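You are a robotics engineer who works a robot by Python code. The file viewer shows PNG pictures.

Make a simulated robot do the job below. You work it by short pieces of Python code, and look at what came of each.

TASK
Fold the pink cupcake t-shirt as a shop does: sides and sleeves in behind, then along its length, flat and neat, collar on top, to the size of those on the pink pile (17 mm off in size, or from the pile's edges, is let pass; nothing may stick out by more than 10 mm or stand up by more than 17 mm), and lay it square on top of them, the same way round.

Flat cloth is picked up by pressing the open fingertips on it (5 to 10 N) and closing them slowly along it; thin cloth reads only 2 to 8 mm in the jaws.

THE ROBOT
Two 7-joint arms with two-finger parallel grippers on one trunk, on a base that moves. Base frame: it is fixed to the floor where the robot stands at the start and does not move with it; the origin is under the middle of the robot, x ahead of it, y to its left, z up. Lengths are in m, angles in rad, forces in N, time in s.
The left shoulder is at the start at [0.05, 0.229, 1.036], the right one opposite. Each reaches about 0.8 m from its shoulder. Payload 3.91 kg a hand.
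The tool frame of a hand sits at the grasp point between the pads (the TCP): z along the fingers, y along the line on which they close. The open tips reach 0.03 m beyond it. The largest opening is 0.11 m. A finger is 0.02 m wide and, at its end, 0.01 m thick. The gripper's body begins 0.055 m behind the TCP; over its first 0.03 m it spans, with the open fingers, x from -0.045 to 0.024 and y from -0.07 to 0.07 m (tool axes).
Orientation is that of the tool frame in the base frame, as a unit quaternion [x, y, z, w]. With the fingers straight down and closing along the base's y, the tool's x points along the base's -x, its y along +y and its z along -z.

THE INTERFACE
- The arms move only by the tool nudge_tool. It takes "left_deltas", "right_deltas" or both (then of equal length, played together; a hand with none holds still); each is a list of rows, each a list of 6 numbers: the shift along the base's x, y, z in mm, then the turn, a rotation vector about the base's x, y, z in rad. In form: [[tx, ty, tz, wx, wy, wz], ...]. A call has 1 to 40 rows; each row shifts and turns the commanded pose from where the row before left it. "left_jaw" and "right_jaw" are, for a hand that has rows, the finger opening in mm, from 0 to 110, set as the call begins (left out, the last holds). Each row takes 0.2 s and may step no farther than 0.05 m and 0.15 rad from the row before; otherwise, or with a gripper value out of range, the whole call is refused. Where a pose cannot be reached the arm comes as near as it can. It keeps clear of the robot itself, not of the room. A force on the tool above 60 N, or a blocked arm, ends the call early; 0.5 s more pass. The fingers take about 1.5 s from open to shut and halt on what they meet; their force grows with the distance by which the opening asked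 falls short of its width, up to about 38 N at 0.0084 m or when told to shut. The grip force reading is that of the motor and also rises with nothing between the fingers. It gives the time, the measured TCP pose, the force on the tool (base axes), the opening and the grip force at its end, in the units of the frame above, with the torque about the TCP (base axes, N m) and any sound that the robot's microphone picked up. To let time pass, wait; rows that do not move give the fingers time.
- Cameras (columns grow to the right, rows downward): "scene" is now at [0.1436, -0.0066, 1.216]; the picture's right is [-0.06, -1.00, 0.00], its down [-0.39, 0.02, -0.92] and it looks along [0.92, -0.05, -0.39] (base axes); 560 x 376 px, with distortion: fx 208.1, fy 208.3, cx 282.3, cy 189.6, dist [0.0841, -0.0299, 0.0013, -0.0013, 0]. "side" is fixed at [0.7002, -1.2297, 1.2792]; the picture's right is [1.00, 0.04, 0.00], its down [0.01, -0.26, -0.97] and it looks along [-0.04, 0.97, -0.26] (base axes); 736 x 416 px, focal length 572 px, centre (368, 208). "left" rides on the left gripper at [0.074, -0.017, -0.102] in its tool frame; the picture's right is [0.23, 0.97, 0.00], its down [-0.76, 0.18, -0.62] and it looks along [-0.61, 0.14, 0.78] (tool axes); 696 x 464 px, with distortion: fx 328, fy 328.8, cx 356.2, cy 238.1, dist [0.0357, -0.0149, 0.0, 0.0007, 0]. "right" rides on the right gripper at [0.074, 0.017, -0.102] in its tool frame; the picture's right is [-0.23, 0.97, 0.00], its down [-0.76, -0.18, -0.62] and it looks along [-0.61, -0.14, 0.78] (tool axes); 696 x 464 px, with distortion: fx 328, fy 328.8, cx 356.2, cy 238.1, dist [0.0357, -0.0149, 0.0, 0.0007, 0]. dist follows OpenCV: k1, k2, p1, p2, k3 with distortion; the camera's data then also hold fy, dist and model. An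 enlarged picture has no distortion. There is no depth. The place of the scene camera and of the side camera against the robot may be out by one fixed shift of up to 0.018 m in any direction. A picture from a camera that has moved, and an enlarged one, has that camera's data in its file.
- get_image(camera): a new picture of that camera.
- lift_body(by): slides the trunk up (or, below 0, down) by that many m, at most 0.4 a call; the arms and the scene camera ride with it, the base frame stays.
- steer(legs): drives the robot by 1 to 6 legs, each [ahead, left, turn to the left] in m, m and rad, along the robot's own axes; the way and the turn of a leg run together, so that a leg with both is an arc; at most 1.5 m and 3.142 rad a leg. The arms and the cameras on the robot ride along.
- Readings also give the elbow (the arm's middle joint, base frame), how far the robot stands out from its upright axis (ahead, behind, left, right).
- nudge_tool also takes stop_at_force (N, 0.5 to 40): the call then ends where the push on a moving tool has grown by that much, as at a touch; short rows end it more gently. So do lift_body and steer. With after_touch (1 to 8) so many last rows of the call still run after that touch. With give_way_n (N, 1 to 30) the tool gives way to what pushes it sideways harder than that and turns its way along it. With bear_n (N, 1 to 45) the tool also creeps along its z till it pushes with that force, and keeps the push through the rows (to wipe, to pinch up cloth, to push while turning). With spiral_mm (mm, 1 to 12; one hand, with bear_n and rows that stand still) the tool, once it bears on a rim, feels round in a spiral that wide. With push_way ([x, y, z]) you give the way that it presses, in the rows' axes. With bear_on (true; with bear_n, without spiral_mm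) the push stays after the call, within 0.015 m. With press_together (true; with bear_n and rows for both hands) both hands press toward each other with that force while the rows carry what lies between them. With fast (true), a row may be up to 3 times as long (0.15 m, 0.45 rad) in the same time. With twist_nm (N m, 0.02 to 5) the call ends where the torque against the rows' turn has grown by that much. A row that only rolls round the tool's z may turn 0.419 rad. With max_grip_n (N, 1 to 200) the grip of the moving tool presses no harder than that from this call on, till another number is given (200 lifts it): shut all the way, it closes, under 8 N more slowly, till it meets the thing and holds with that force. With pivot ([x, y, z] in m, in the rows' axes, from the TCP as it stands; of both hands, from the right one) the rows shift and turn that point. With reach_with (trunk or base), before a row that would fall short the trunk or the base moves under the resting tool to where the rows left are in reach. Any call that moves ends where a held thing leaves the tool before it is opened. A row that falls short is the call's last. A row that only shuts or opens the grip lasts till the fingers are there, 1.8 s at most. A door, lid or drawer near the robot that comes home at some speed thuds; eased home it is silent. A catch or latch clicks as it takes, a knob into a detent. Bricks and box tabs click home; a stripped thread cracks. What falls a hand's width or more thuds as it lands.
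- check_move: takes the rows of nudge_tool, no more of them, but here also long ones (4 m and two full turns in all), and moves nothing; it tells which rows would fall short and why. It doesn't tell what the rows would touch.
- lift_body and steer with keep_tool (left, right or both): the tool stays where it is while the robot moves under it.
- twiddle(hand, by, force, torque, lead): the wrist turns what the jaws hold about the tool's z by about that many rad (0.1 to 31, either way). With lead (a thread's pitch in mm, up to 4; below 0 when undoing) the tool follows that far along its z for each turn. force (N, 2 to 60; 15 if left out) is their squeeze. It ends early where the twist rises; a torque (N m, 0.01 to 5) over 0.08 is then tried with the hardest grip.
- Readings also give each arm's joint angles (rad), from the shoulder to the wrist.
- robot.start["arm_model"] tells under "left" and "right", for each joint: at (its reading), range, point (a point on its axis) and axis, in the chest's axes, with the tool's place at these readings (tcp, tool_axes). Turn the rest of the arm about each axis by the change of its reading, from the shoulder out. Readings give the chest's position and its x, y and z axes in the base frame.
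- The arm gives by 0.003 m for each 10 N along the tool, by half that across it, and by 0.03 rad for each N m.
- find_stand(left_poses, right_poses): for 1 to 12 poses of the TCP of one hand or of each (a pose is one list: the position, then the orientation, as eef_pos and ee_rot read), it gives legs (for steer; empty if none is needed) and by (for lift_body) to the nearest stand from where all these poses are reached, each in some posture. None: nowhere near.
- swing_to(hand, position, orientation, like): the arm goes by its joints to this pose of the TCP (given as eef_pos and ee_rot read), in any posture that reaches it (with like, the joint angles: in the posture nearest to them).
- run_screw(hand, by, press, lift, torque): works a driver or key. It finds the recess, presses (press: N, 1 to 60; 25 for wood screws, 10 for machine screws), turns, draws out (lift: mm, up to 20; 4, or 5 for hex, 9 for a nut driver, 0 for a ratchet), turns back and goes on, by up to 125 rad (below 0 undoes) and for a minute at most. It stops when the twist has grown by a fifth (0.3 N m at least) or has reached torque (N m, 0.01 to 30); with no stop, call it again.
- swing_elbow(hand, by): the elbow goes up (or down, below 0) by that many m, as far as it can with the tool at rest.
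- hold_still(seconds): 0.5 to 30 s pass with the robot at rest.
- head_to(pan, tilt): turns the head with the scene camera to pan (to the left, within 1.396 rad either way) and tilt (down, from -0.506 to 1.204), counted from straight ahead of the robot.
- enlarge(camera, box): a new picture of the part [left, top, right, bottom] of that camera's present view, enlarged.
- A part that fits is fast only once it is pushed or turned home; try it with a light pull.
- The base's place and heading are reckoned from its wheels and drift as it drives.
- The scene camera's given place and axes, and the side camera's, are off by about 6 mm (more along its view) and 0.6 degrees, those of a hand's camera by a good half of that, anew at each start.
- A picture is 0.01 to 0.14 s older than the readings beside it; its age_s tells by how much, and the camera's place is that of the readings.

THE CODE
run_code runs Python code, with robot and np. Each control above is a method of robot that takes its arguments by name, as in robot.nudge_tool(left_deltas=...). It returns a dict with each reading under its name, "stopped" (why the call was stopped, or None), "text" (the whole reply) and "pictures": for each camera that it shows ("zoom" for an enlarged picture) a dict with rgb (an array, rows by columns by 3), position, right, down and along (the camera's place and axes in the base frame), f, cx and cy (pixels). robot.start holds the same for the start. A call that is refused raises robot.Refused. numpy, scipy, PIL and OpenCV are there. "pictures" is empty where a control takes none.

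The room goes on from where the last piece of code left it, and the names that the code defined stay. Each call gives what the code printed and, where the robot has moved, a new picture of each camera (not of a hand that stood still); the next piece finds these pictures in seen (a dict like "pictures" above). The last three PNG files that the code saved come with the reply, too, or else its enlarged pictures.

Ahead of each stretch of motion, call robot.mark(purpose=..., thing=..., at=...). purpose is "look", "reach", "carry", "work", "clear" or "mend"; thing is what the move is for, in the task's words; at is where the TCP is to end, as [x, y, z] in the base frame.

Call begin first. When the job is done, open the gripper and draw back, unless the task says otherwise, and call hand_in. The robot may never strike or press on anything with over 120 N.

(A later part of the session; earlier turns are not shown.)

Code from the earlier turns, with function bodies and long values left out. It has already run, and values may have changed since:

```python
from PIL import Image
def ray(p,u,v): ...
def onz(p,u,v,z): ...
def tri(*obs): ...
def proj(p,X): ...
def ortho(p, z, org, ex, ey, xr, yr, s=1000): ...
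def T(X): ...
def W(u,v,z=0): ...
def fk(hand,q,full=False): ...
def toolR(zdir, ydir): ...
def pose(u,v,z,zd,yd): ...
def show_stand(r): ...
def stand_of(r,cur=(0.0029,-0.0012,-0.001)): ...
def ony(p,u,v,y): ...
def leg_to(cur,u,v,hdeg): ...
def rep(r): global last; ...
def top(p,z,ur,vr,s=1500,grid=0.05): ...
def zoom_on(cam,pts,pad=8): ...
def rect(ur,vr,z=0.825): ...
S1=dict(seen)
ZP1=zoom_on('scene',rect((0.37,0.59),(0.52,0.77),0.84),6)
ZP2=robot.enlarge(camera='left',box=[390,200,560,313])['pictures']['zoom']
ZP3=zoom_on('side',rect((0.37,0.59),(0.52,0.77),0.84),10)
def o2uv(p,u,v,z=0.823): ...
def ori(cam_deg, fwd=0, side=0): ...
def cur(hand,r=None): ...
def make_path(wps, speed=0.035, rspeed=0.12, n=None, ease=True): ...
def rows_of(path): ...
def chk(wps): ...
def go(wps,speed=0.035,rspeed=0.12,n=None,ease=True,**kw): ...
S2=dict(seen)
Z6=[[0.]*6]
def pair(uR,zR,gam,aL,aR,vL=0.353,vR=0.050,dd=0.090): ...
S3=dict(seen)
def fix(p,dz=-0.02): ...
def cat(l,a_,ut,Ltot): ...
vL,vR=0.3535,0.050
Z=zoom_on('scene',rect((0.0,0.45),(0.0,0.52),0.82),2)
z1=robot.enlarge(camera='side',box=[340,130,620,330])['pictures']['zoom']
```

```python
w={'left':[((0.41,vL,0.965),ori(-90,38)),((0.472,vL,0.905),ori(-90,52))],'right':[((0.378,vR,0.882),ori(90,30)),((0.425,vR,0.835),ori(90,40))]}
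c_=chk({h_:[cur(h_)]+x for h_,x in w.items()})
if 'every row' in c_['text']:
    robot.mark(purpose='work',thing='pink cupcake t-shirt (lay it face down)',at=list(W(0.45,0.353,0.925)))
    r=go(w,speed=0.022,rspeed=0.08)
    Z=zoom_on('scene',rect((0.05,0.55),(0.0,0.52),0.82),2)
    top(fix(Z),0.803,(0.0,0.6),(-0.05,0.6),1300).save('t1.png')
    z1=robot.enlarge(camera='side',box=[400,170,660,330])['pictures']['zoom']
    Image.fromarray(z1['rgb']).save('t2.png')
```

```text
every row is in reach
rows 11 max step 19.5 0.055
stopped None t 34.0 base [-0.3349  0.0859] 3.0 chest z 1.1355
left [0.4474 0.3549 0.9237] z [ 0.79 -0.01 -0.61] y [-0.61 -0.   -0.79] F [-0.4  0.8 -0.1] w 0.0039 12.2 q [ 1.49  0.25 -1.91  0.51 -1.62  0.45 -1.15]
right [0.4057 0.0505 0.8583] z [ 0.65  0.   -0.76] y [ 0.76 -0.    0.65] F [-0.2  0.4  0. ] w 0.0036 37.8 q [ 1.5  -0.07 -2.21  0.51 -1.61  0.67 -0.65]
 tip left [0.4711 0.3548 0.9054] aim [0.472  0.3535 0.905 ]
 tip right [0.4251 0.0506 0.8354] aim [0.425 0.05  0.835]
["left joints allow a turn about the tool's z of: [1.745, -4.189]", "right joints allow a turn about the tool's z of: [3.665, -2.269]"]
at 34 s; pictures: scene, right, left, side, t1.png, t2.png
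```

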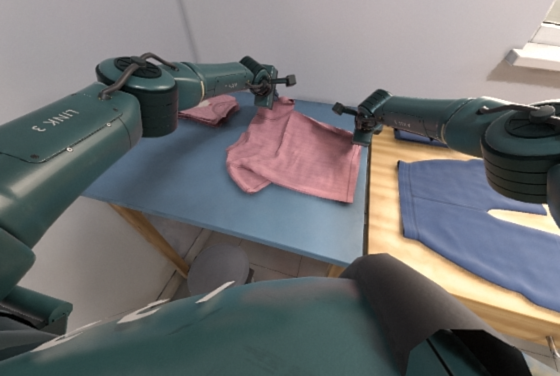

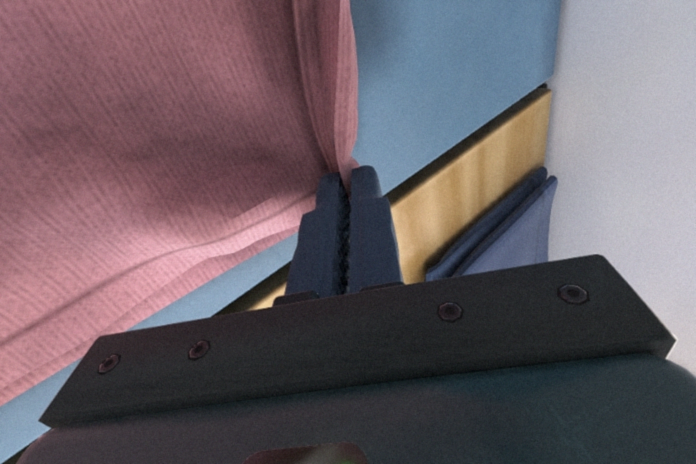

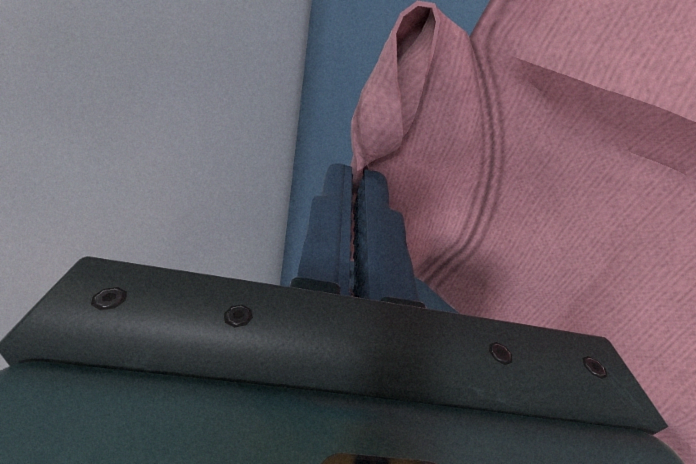

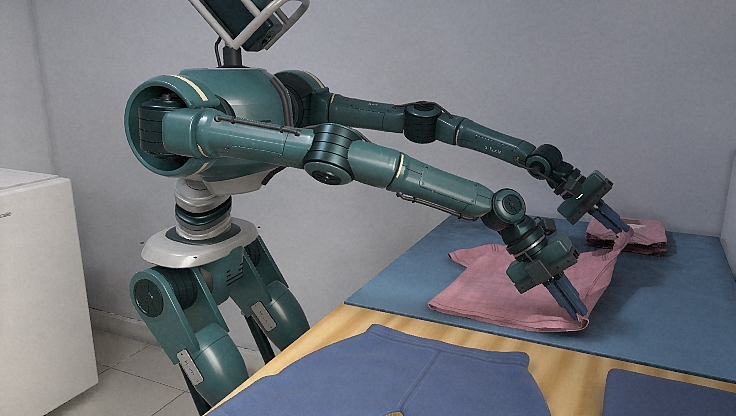

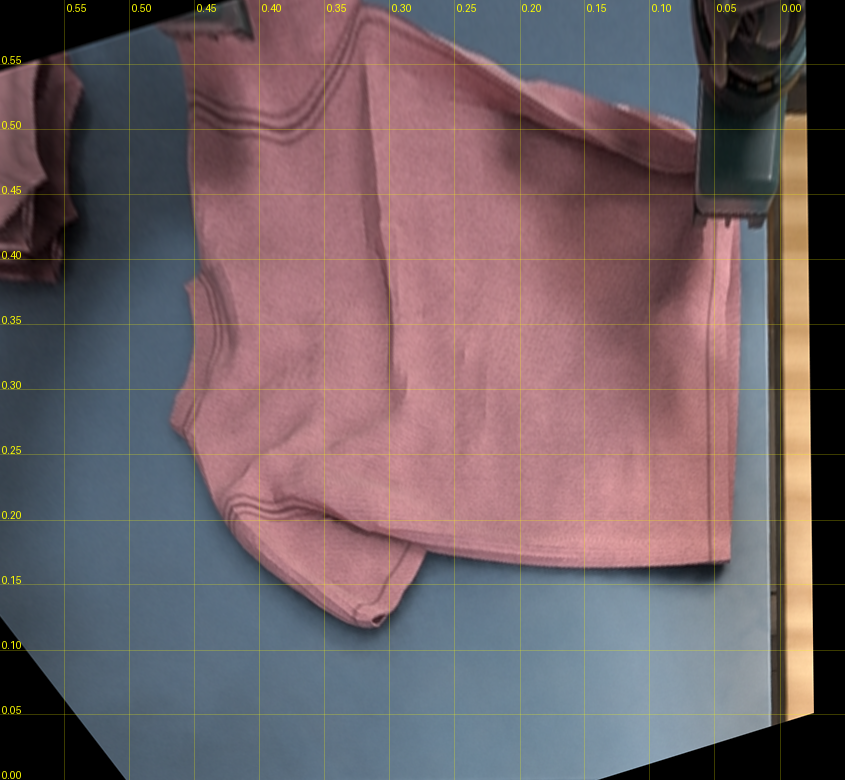

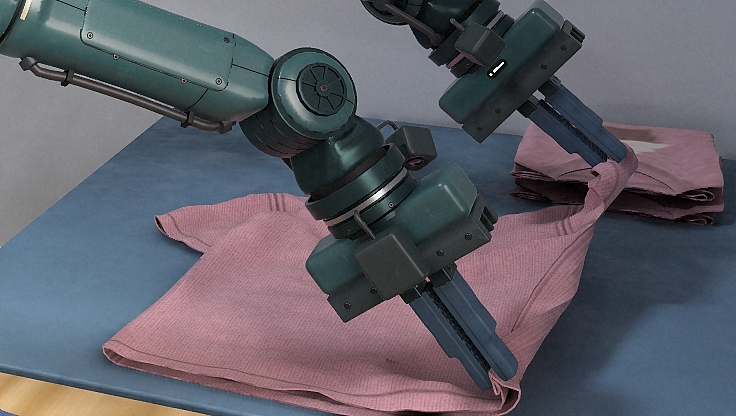

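```python
S5=dict(seen)
ims=[top(S3['left'],0.832,(0.35,0.62),(0.49,0.80),2000,0.02),top(fix(ZP1),0.832,(0.35,0.62),(0.49,0.80),2000,0.02),top(ZP2,0.832,(0.35,0.62),(0.49,0.80),2000,0.02),top(fix(ZP3),0.832,(0.35,0.62),(0.49,0.80),2000,0.02)]
def sheet(ims,nc=2):
    w_=max(i.width for i in ims);h_=max(i.height for i in ims);nr=(len(ims)+nc-1)//nc
    I=Image.new('RGB',(w_*nc,h_*nr))
    for k,i in enumerate(ims): I.paste(i,((k%nc)*w_,(k//nc)*h_))
    return I
sheet(ims).save('t1.png')
zl=robot.enlarge(camera='left',box=[400,0,696,200])['pictures']['zoom'];Image.fromarray(zl['rgb']).save('t2.png')
zs=robot.enlarge(camera='scene',box=[215,90,335,200])['pictures']['zoom'];Image.fromarray(zs['rgb']).save('t3.png')
```

```text
at 34 s; pictures: t1.png, t2.png, t3.png
```

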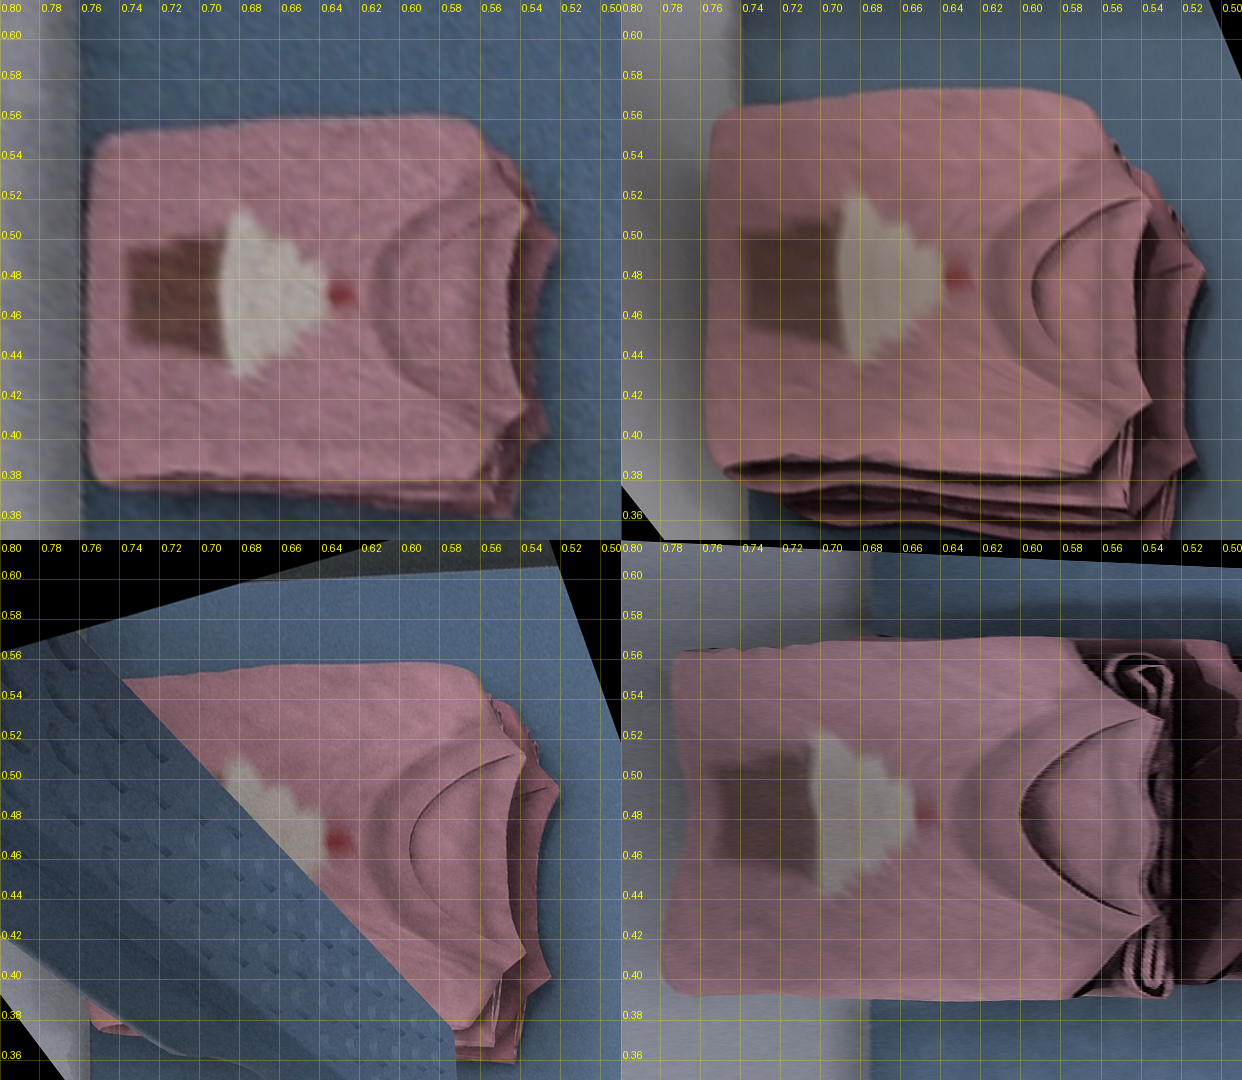

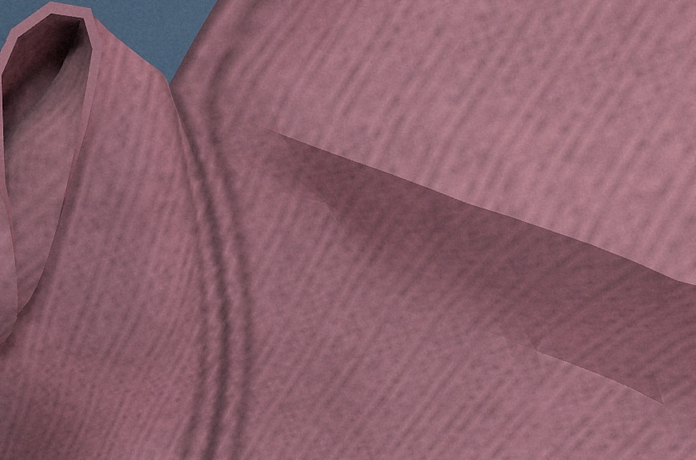

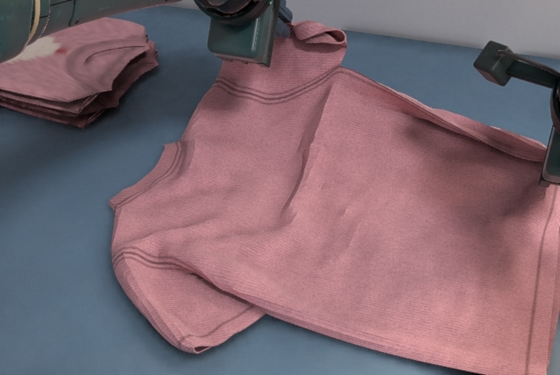

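```python
w={'left':[((0.43,0.356,0.912),ori(-90,42)),((0.37,0.357,0.875),ori(-90,30)),((0.335,0.357,0.838),ori(-90,21)),((0.299,0.357,0.818),ori(-90,13))],
   'right':[((0.417,vR,0.836),ori(90,38)),((0.405,vR,0.830),ori(90,35)),((0.398,vR,0.824),ori(90,33)),((0.392,vR,0.819),ori(90,32))]}
c_=chk({h_:[cur(h_)]+x for h_,x in w.items()})
def views(ur=(0.05,0.55),vr=(-0.02,0.53),sbox=[400,170,660,330],z=0.806):
    global Zs,Zd
    Zs=zoom_on('scene',rect(ur,vr,0.825),2)
    top(fix(Zs),z,ur,vr,1500).save('t1.png')
    Zd=robot.enlarge(camera='side',box=sbox)['pictures']['zoom']
    Image.fromarray(Zd['rgb']).save('t2.png')
if 'every row' in c_['text']:
    robot.mark(purpose='work',thing='pink cupcake t-shirt (fold in the far side and sleeve)',at=list(W(0.292,0.357,0.847)))
    r=go(w,speed=0.02,rspeed=0.08)
    views()
```

```text
every row is in reach
rows 13 max step 18.6 0.075
stopped None t 37.0 base [-0.3349  0.0859] 3.0 chest z 1.1364
left [0.2928 0.3564 0.8477] z [ 0.22  0.   -0.98] y [-0.98 -0.   -0.22] F [0.2 0.3 0.2] w 0.0037 12.3 q [ 1.57  0.46 -1.99  0.98 -1.44  1.03 -1.1 ]
right [0.376  0.0496 0.8439] z [ 0.53 -0.   -0.85] y [ 0.85 -0.    0.53] F [0.  0.2 0. ] w 0.0035 38.1 q [ 1.52 -0.02 -2.17  0.62 -1.54  0.78 -0.69]
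 tip left [0.2993 0.3564 0.8184] aim [0.299 0.357 0.818]
 tip right [0.3918 0.0496 0.8184] aim [0.392 0.05  0.819]
["left joints allow a turn about the tool's z of: [1.92, -4.189]", "right joints allow a turn about the tool's z of: [3.665, -2.269]"]
at 37 s; pictures: scene, right, left, side, t1.png, t2.png
```

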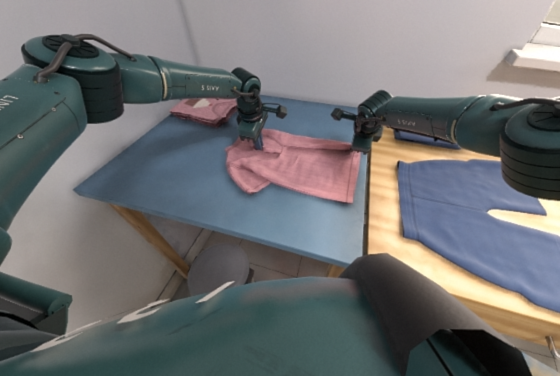

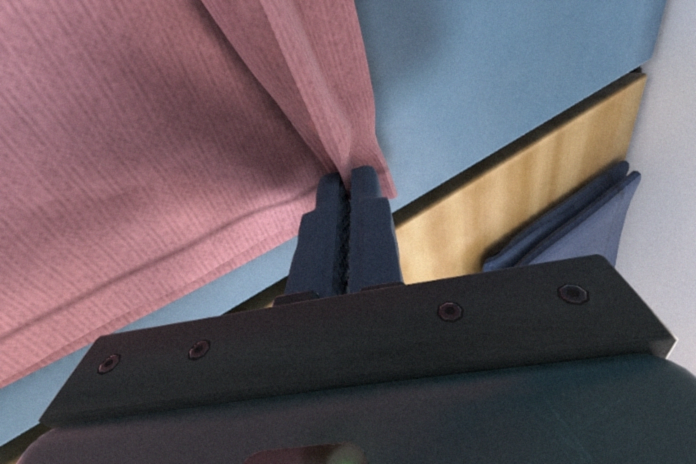

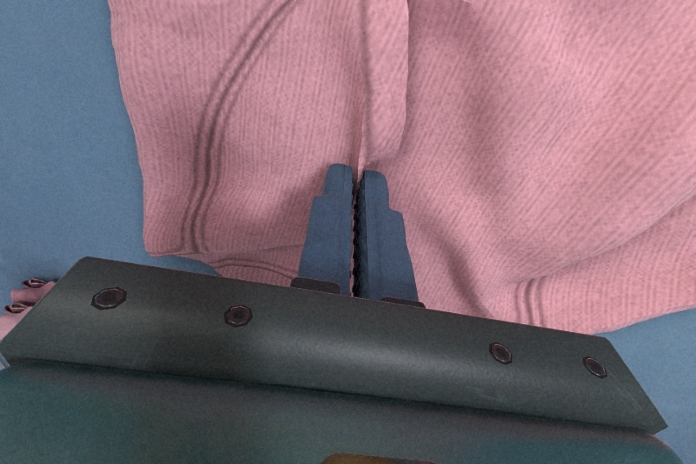

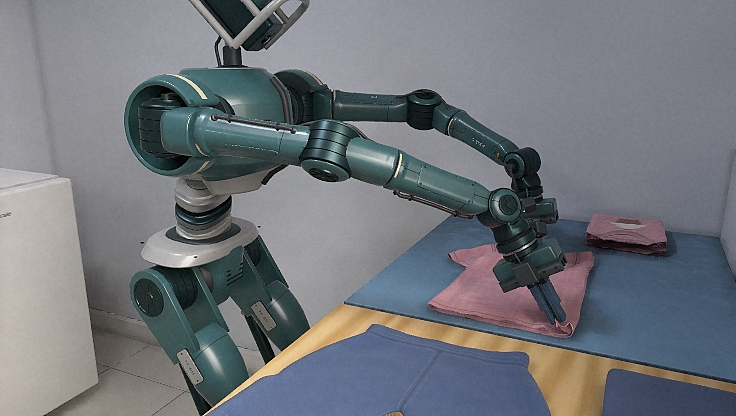

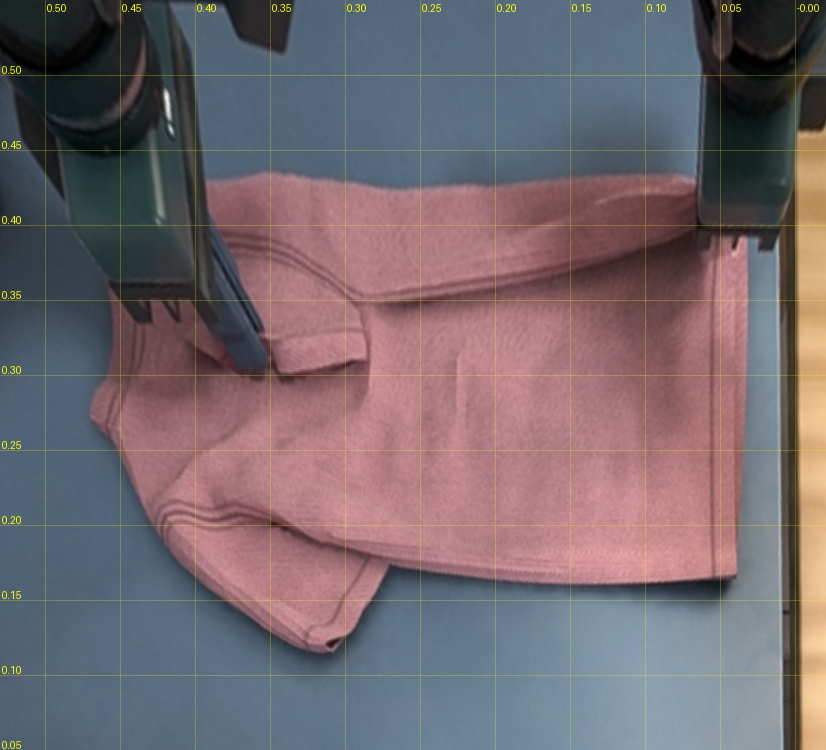

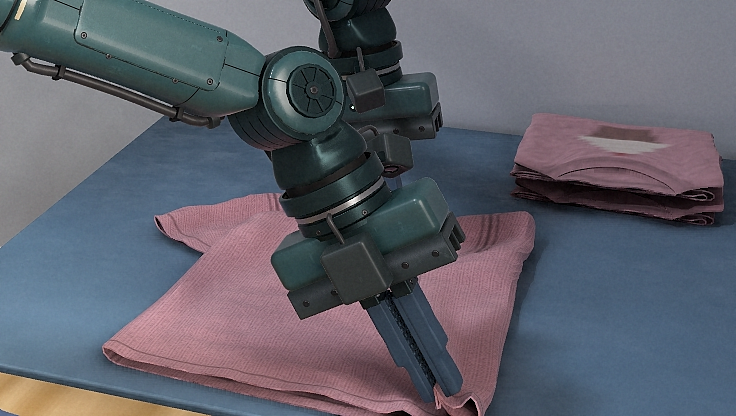

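```python
Zd2=robot.enlarge(camera='side',box=[420,230,610,345])['pictures']['zoom']
top(fix(Zd2),0.806,(0.05,0.5),(-0.02,0.53),1500).save('t1.png')
top(seen['left'],0.806,(0.15,0.5),(0.2,0.55),2000).save('t2.png')
top(seen['right'],0.806,(0.2,0.5),(-0.02,0.3),2000).save('t3.png')
```

```text
at 37 s; pictures: t1.png, t2.png, t3.png
```

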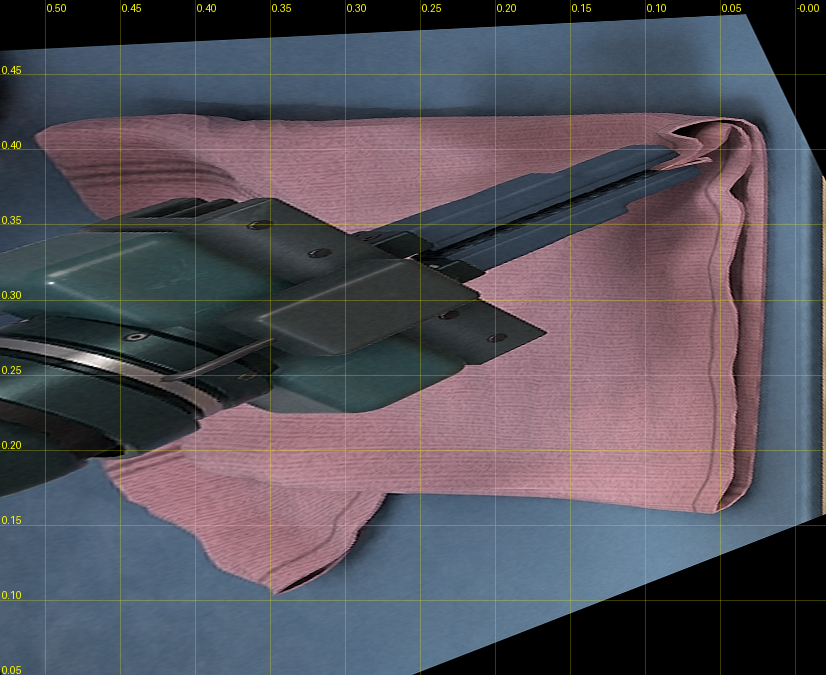

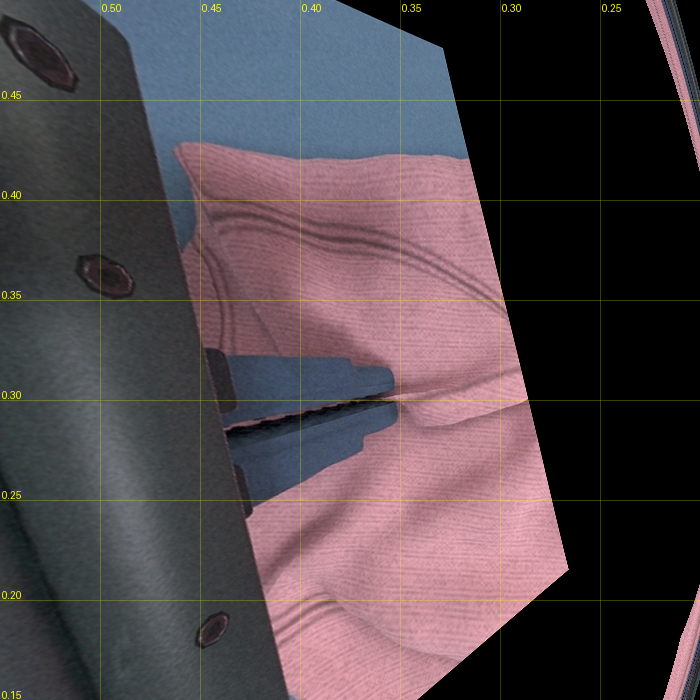

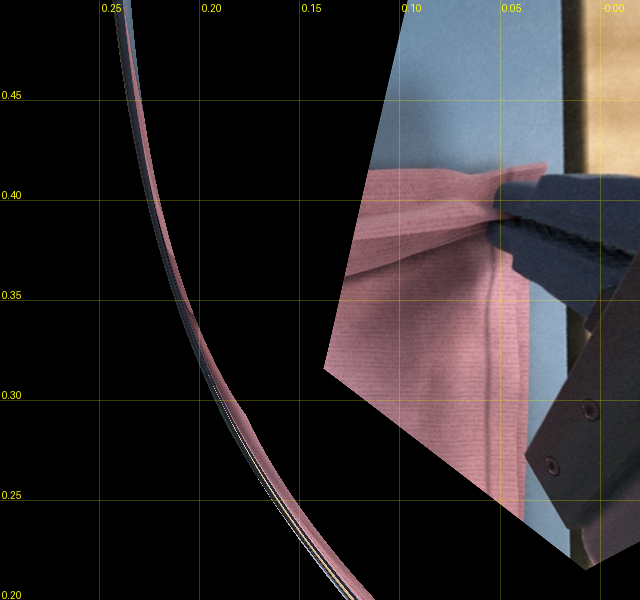

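```python
robot.mark(purpose='clear',thing='pink cupcake t-shirt (let go of the far side)',at=list(W(0.28,0.357,0.85)))
r=go({'left':[((0.283,0.357,0.818),ori(-90,10))],'right':[((0.377,vR,0.820),ori(90,29))]},n=4,left_jaw=40,right_jaw=40)
Zd2=robot.enlarge(camera='side',box=[490,280,600,345])
```

```text
rows 4 max step 5.1 0.017
stopped None t 38.2 base [-0.3349  0.0859] 3.0 chest z 1.1366
left [0.2785 0.3568 0.8478] z [ 0.18  0.   -0.98] y [-0.98  0.   -0.18] F [0.  0.  0.3] w 0.0397 0.1 q [ 1.58  0.49 -1.99  1.04 -1.43  1.06 -1.09]
right [0.3623 0.0502 0.8469] z [ 0.49 -0.   -0.87] y [0.87 0.   0.49] F [-0.1 -0.  -0.1] w 0.0395 0.2 q [ 1.55  0.   -2.17  0.7  -1.53  0.82 -0.67]
 tip left [0.2839 0.3568 0.8183] aim [0.283 0.357 0.818]
 tip right [0.3769 0.0501 0.8207] aim [0.377 0.05  0.82 ]
["left joints allow a turn about the tool's z of: [1.92, -4.189]", "right joints allow a turn about the tool's z of: [3.665, -2.269]"]
at 38 s; pictures: scene, right, left, side, 093_zoom.png
```

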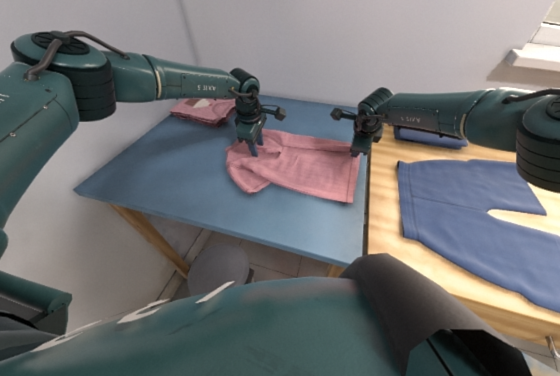

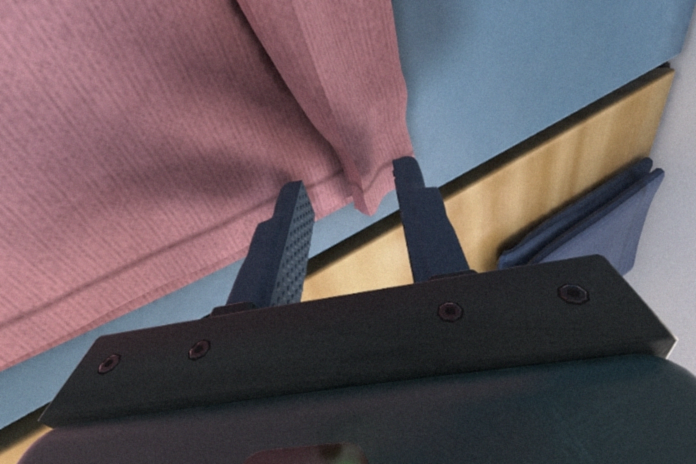

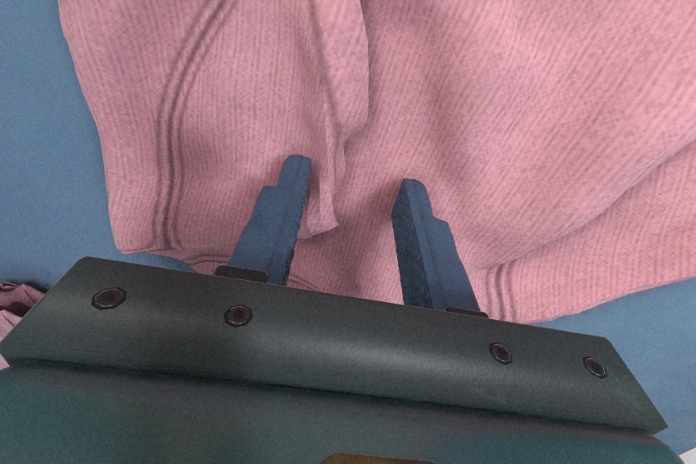

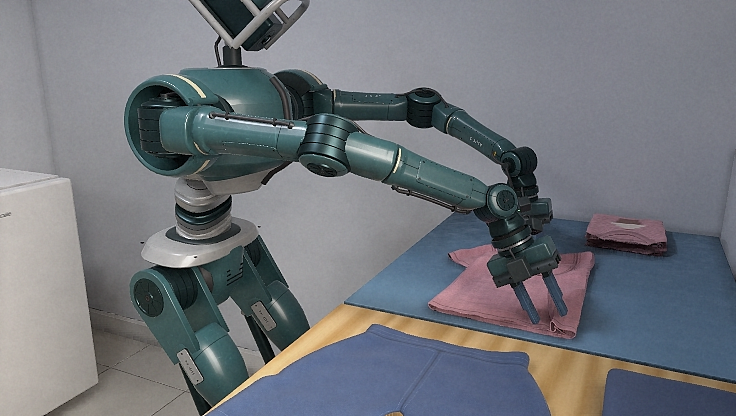

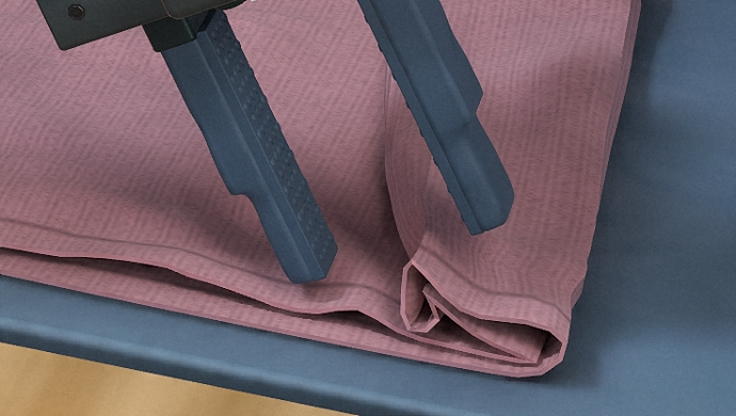

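```python
a1=robot.enlarge(camera='left',box=[230,0,470,260])
a2=robot.enlarge(camera='scene',box=[220,125,310,195])
a3=robot.enlarge(camera='side',box=[435,230,600,300])
```

```text
at 38 s; pictures: 095_zoom.png, 096_zoom.png, 097_zoom.png
```

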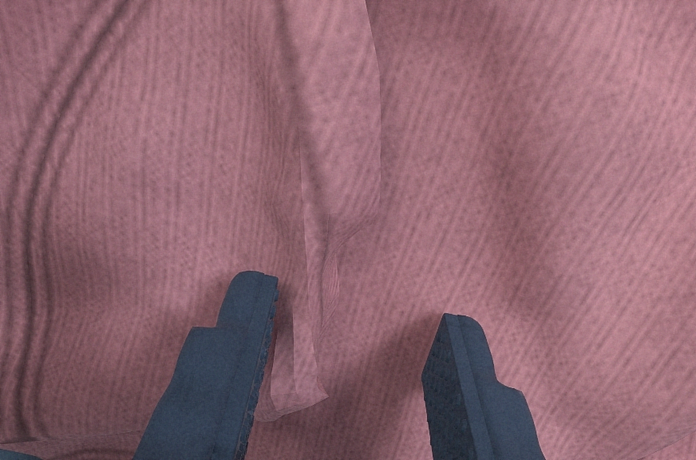

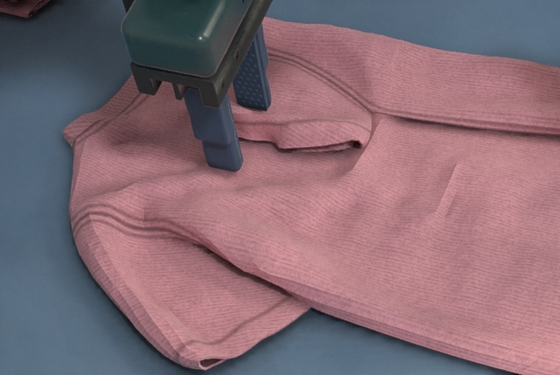

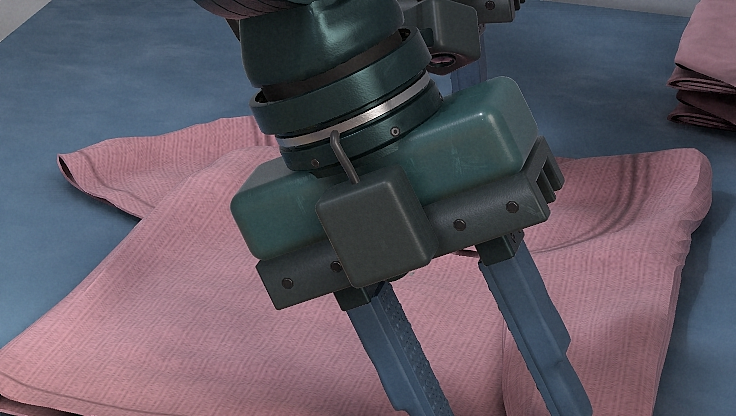

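```python
robot.mark(purpose='reach',thing='pink cupcake t-shirt (near cuff and hem corner)',at=list(W(0.13,0.305,0.875)))
r=go({'left':[((0.268,0.354,0.848),ori(-88,8)),((0.20,0.33,0.865),ori(-78,3)),((0.132,0.305,0.85),ori(-66))],
      'right':[((0.36,0.05,0.85),ori(90,25)),((0.27,0.053,0.865),ori(90,12)),((0.167,0.056,0.845),ori(90))]},left_jaw=28,right_jaw=28,speed=0.03)
views(ur=(0.05,0.5),sbox=[420,230,610,345])
top(seen['left'],0.81,(0.05,0.3),(0.2,0.5),2500,0.02).save('t3.png')
```

```text
rows 10 max step 29.1 0.071
stopped None t 40.7 base [-0.3349  0.0859] 3.0 chest z 1.1352
left [0.132  0.305  0.8797] z [ 0.  0. -1.] y [-0.91 -0.41  0.  ] F [-0.2  0.2  0.2] w 0.0276 0.0 q [ 1.8   0.67 -2.1   1.7  -1.43  1.17 -0.25]
right [0.1666 0.0557 0.8744] z [ 0.  0. -1.] y [ 1. -0.  0.] F [ 0.  -0.1 -0.1] w 0.0285 0.1 q [ 1.76  0.26 -2.07  1.44 -1.32  1.15 -0.43]
 tip left [0.132  0.305  0.8497] aim [0.132 0.305 0.85 ]
 tip right [0.1667 0.0558 0.8444] aim [0.167 0.056 0.845]
["left joints allow a turn about the tool's z of: [2.618, -3.316]", "right joints allow a turn about the tool's z of: [3.665, -2.443]"]
at 41 s; pictures: scene, right, left, side, t1.png, t2.png, t3.png
```

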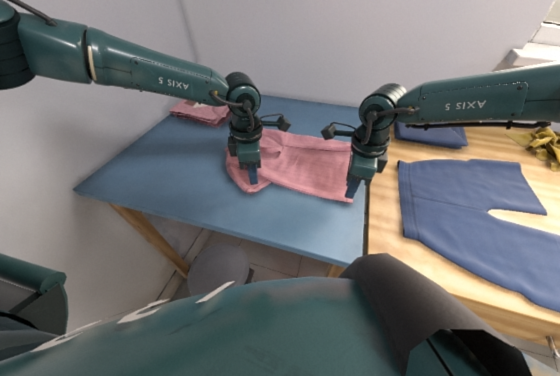

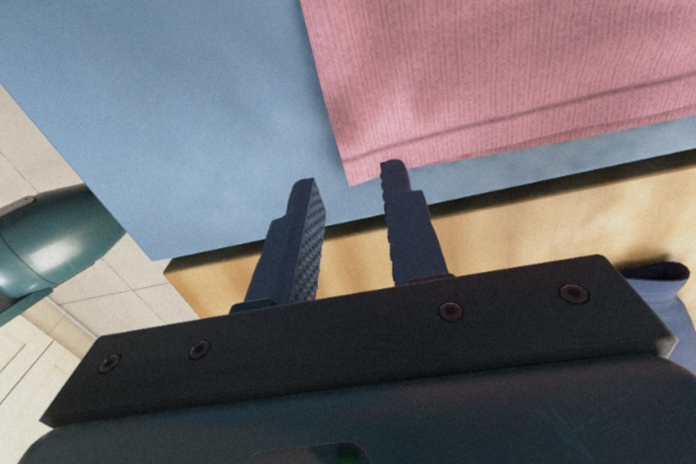

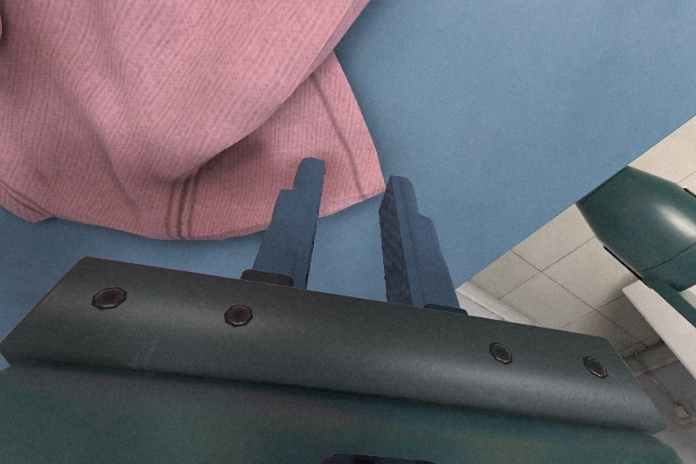

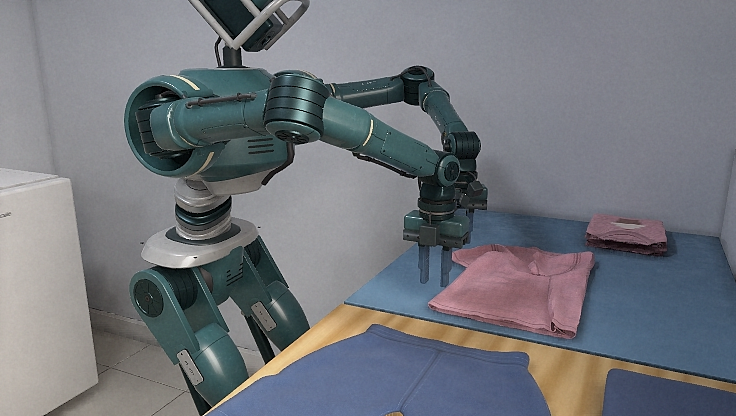

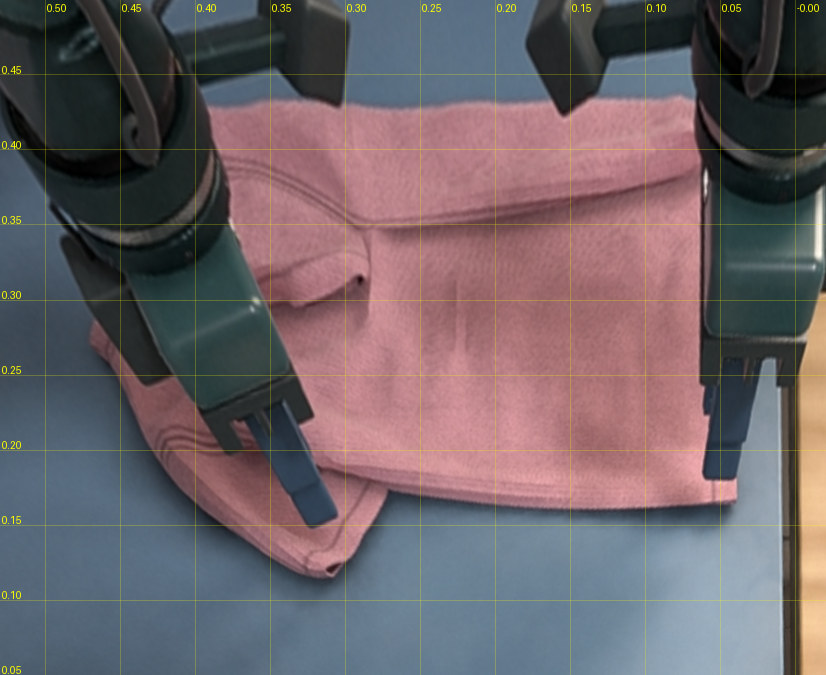

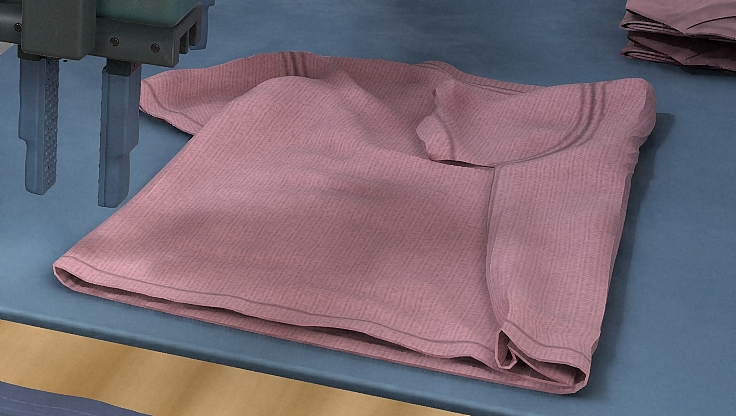

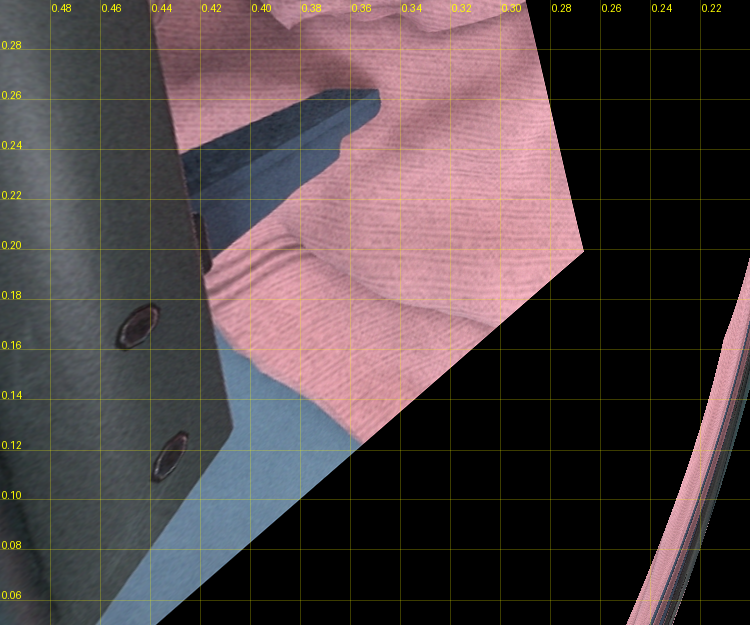

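```python
S6=dict(seen)
x,res=tri((S6['left'],386,190),(fix(Zs),*o2uv(fix(Zs),0.117,0.308,0.806)));print('cuff tip',T(x),res)
for z in (0.803,0.81,0.817):
    print(z,'tip',T(onz(S6['left'],386,190,z)),'cuff low',T(onz(S6['left'],333,52,z)),'R corner',T(onz(S6['right'],348,186,z)),T(onz(S6['right'],300,0,z)))
x,res=tri((S6['right'],348,186),(fix(Zd),54,268));print('hem corner',T(x),res)
x,res=tri((S2['right'],135,268),(S1['right'],393,41));print('wood corner',T(x),res)
top(S6['left'],0.81,(0.05,0.3),(0.2,0.5),2500,0.02).save('t3.png')
```

```text
cuff tip [0.1081 0.3059 0.8191] [np.float64(0.0033411495149141645), np.float64(0.0033411495149142222)]
0.803 tip [0.1004 0.316  0.803 ] cuff low [0.1691 0.2745 0.803 ] R corner [0.1568 0.0368 0.803 ] [0.1587 0.1269 0.803 ]
0.81 tip [0.1035 0.3132 0.81  ] cuff low [0.1695 0.2734 0.81  ] R corner [0.1578 0.0406 0.81  ] [0.1597 0.127  0.81  ]
0.817 tip [0.1065 0.3104 0.817 ] cuff low [0.1698 0.2722 0.817 ] R corner [0.1589 0.0444 0.817 ] [0.1607 0.1272 0.817 ]
hem corner [0.1607 0.0419 0.8106] [np.float64(0.002842948743521505), np.float64(0.002842948743521508)]
wood corner [ 0.0023 -0.0099  0.795 ] [np.float64(0.0016468802266191923), np.float64(0.0016468802266192746)]
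at 41 s; pictures: t3.png
```

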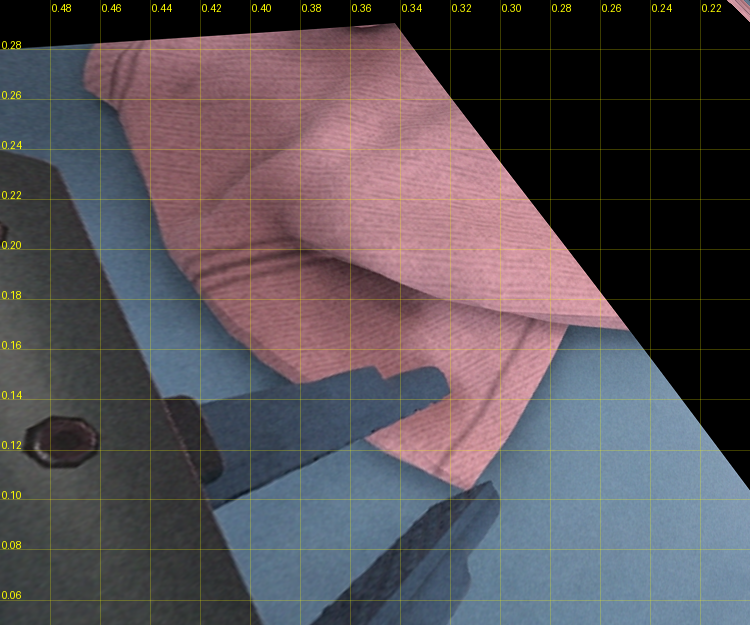

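```python
r=go({'left':[((0.1185,0.308,0.812),ori(-63))],'right':[((0.1645,0.056,0.810),ori(90))]},n=5)
r=robot.nudge_tool(left_deltas=Z6*6,right_deltas=Z6*6,bear_n=7);rep(r);print(cur('left')[0],cur('right')[0])
zl=robot.enlarge(camera='left',box=[250,110,460,250]);zr=robot.enlarge(camera='right',box=[250,110,460,250]);zs=robot.enlarge(camera='side',box=[400,250,520,330])
```

```text
rows 5 max step 13.0 0.016
stopped None t 42.0 base [-0.3349  0.0859] 3.0 chest z 1.1352
left [0.118  0.3079 0.8422] z [-0.  0. -1.] y [-0.89 -0.45  0.  ] F [-0.2  0.4  0.7] w 0.0276 0.0 q [ 1.74  0.68 -2.14  1.73 -1.5   1.1  -0.16]
right [0.1647 0.0561 0.8399] z [ 0.  0. -1.] y [ 1. -0.  0.] F [-0.1 -0.2 -0.1] w 0.0285 0.1 q [ 1.69  0.24 -2.1   1.42 -1.36  1.1  -0.42]
 tip left [0.1179 0.3079 0.8122] aim [0.1185 0.308  0.812 ]
 tip right [0.1648 0.0562 0.8099] aim [0.1645 0.056  0.81  ]
["left joints allow a turn about the tool's z of: [2.793, -3.142]", "right joints allow a turn about the tool's z of: [3.665, -2.443]"]
stopped None t 43.5 base [-0.3349  0.0859] 3.0 chest z 1.1354
left [0.118  0.3078 0.8328] z [ 0.  0. -1.] y [-0.89 -0.45 -0.  ] F [-1.   0.9  6.9] w 0.0276 0.0 q [ 1.72  0.68 -2.14  1.72 -1.52  1.08 -0.16]
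right [0.1648 0.0565 0.8297] z [ 0.  0. -1.] y [1.   0.01 0.  ] F [-1.2 -1.3  7.9] w 0.0284 0.0 q [ 1.67  0.23 -2.1   1.4  -1.37  1.09 -0.43]
[0.1181 0.3079 0.8028] [0.1649 0.0565 0.7997]
at 44 s; pictures: scene, right, left, side, 105_zoom.png, 106_zoom.png, 107_zoom.png
```

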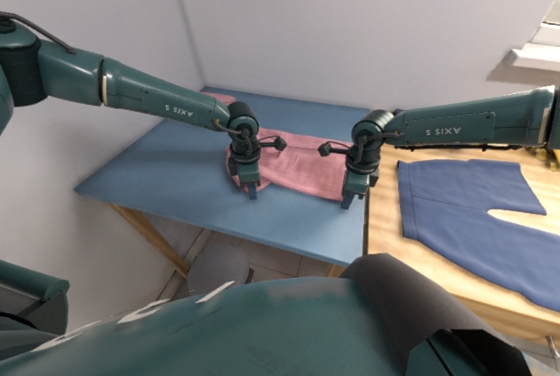

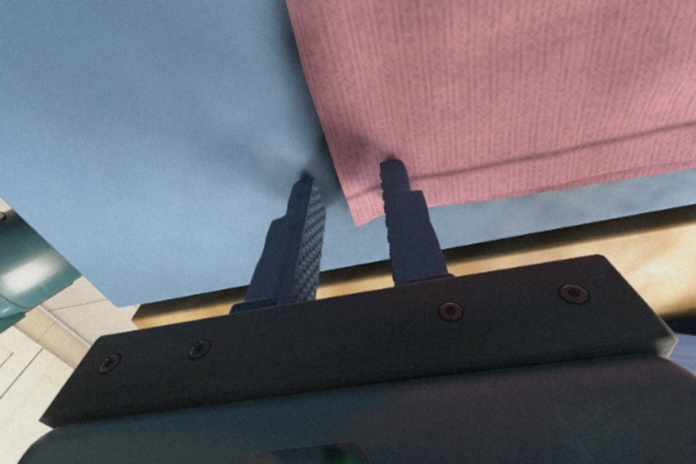

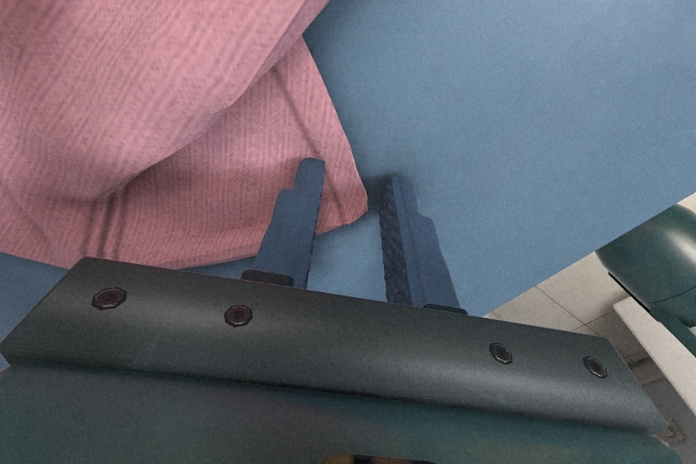

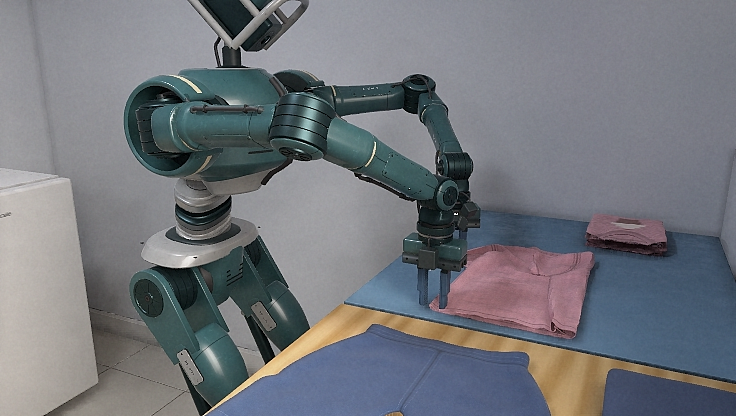

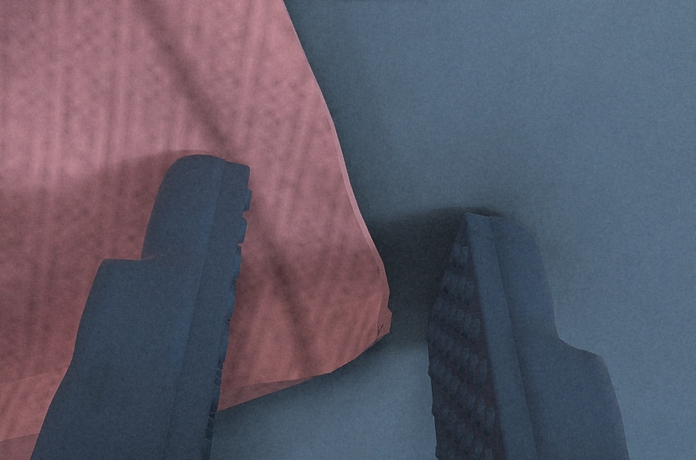

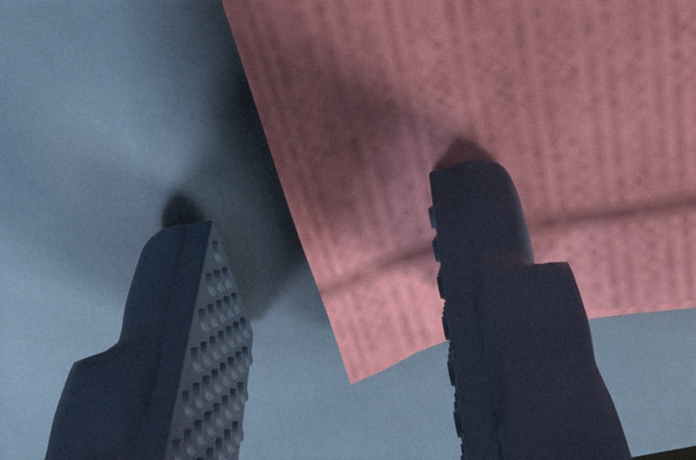

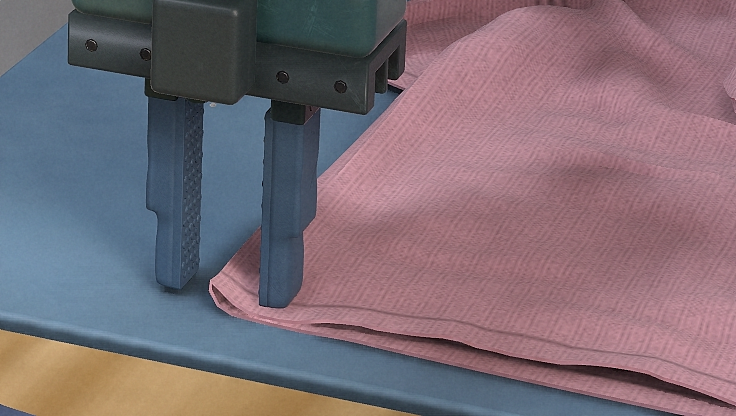

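```python
robot.mark(purpose='work',thing='pink cupcake t-shirt (pinch the near cuff and hem corner)',at=list(last['left_eef_pos']))
r=robot.nudge_tool(left_deltas=Z6,right_deltas=Z6,bear_n=7,left_jaw=15,right_jaw=15);rep(r)
r=robot.nudge_tool(left_deltas=Z6*2,right_deltas=Z6*2,bear_n=7,left_jaw=0,right_jaw=0);rep(r);print(cur('left')[0],cur('right')[0])
zl=robot.enlarge(camera='left',box=[280,120,430,220]);zr=robot.enlarge(camera='right',box=[280,120,430,220]);zs=robot.enlarge(camera='side',box=[400,270,490,325])
```

```text
stopped None t 44.3 base [-0.3349  0.0859] 3.0 chest z 1.1353
left [0.1192 0.3077 0.8327] z [ 0.  0. -1.] y [-0.89 -0.45 -0.  ] F [1.  0.7 6. ] w 0.0147 0.5 q [ 1.72  0.67 -2.14  1.72 -1.52  1.09 -0.16]
right [0.1656 0.0568 0.8297] z [ 0.01 -0.   -1.  ] y [1.   0.   0.01] F [0.1 0.6 8.2] w 0.0126 0.1 q [ 1.67  0.23 -2.11  1.4  -1.38  1.08 -0.43]
stopped None t 49.8 base [-0.3349  0.0859] 3.0 chest z 1.1353
left [0.1188 0.3077 0.8327] z [ 0.  0. -1.] y [-0.89 -0.45 -0.  ] F [0.6 1.7 6. ] w 0.0021 38.3 q [ 1.72  0.68 -2.14  1.72 -1.52  1.09 -0.16]
right [0.1658 0.0567 0.8298] z [ 0.01 -0.   -1.  ] y [1.   0.   0.01] F [ 0.8 -0.6  8. ] w 0.0045 3.6 q [ 1.67  0.23 -2.11  1.4  -1.38  1.09 -0.43]
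[0.1189 0.3077 0.8027] [0.166  0.0566 0.7998]
at 50 s; pictures: scene, right, left, side, 111_zoom.png, 112_zoom.png, 113_zoom.png
```

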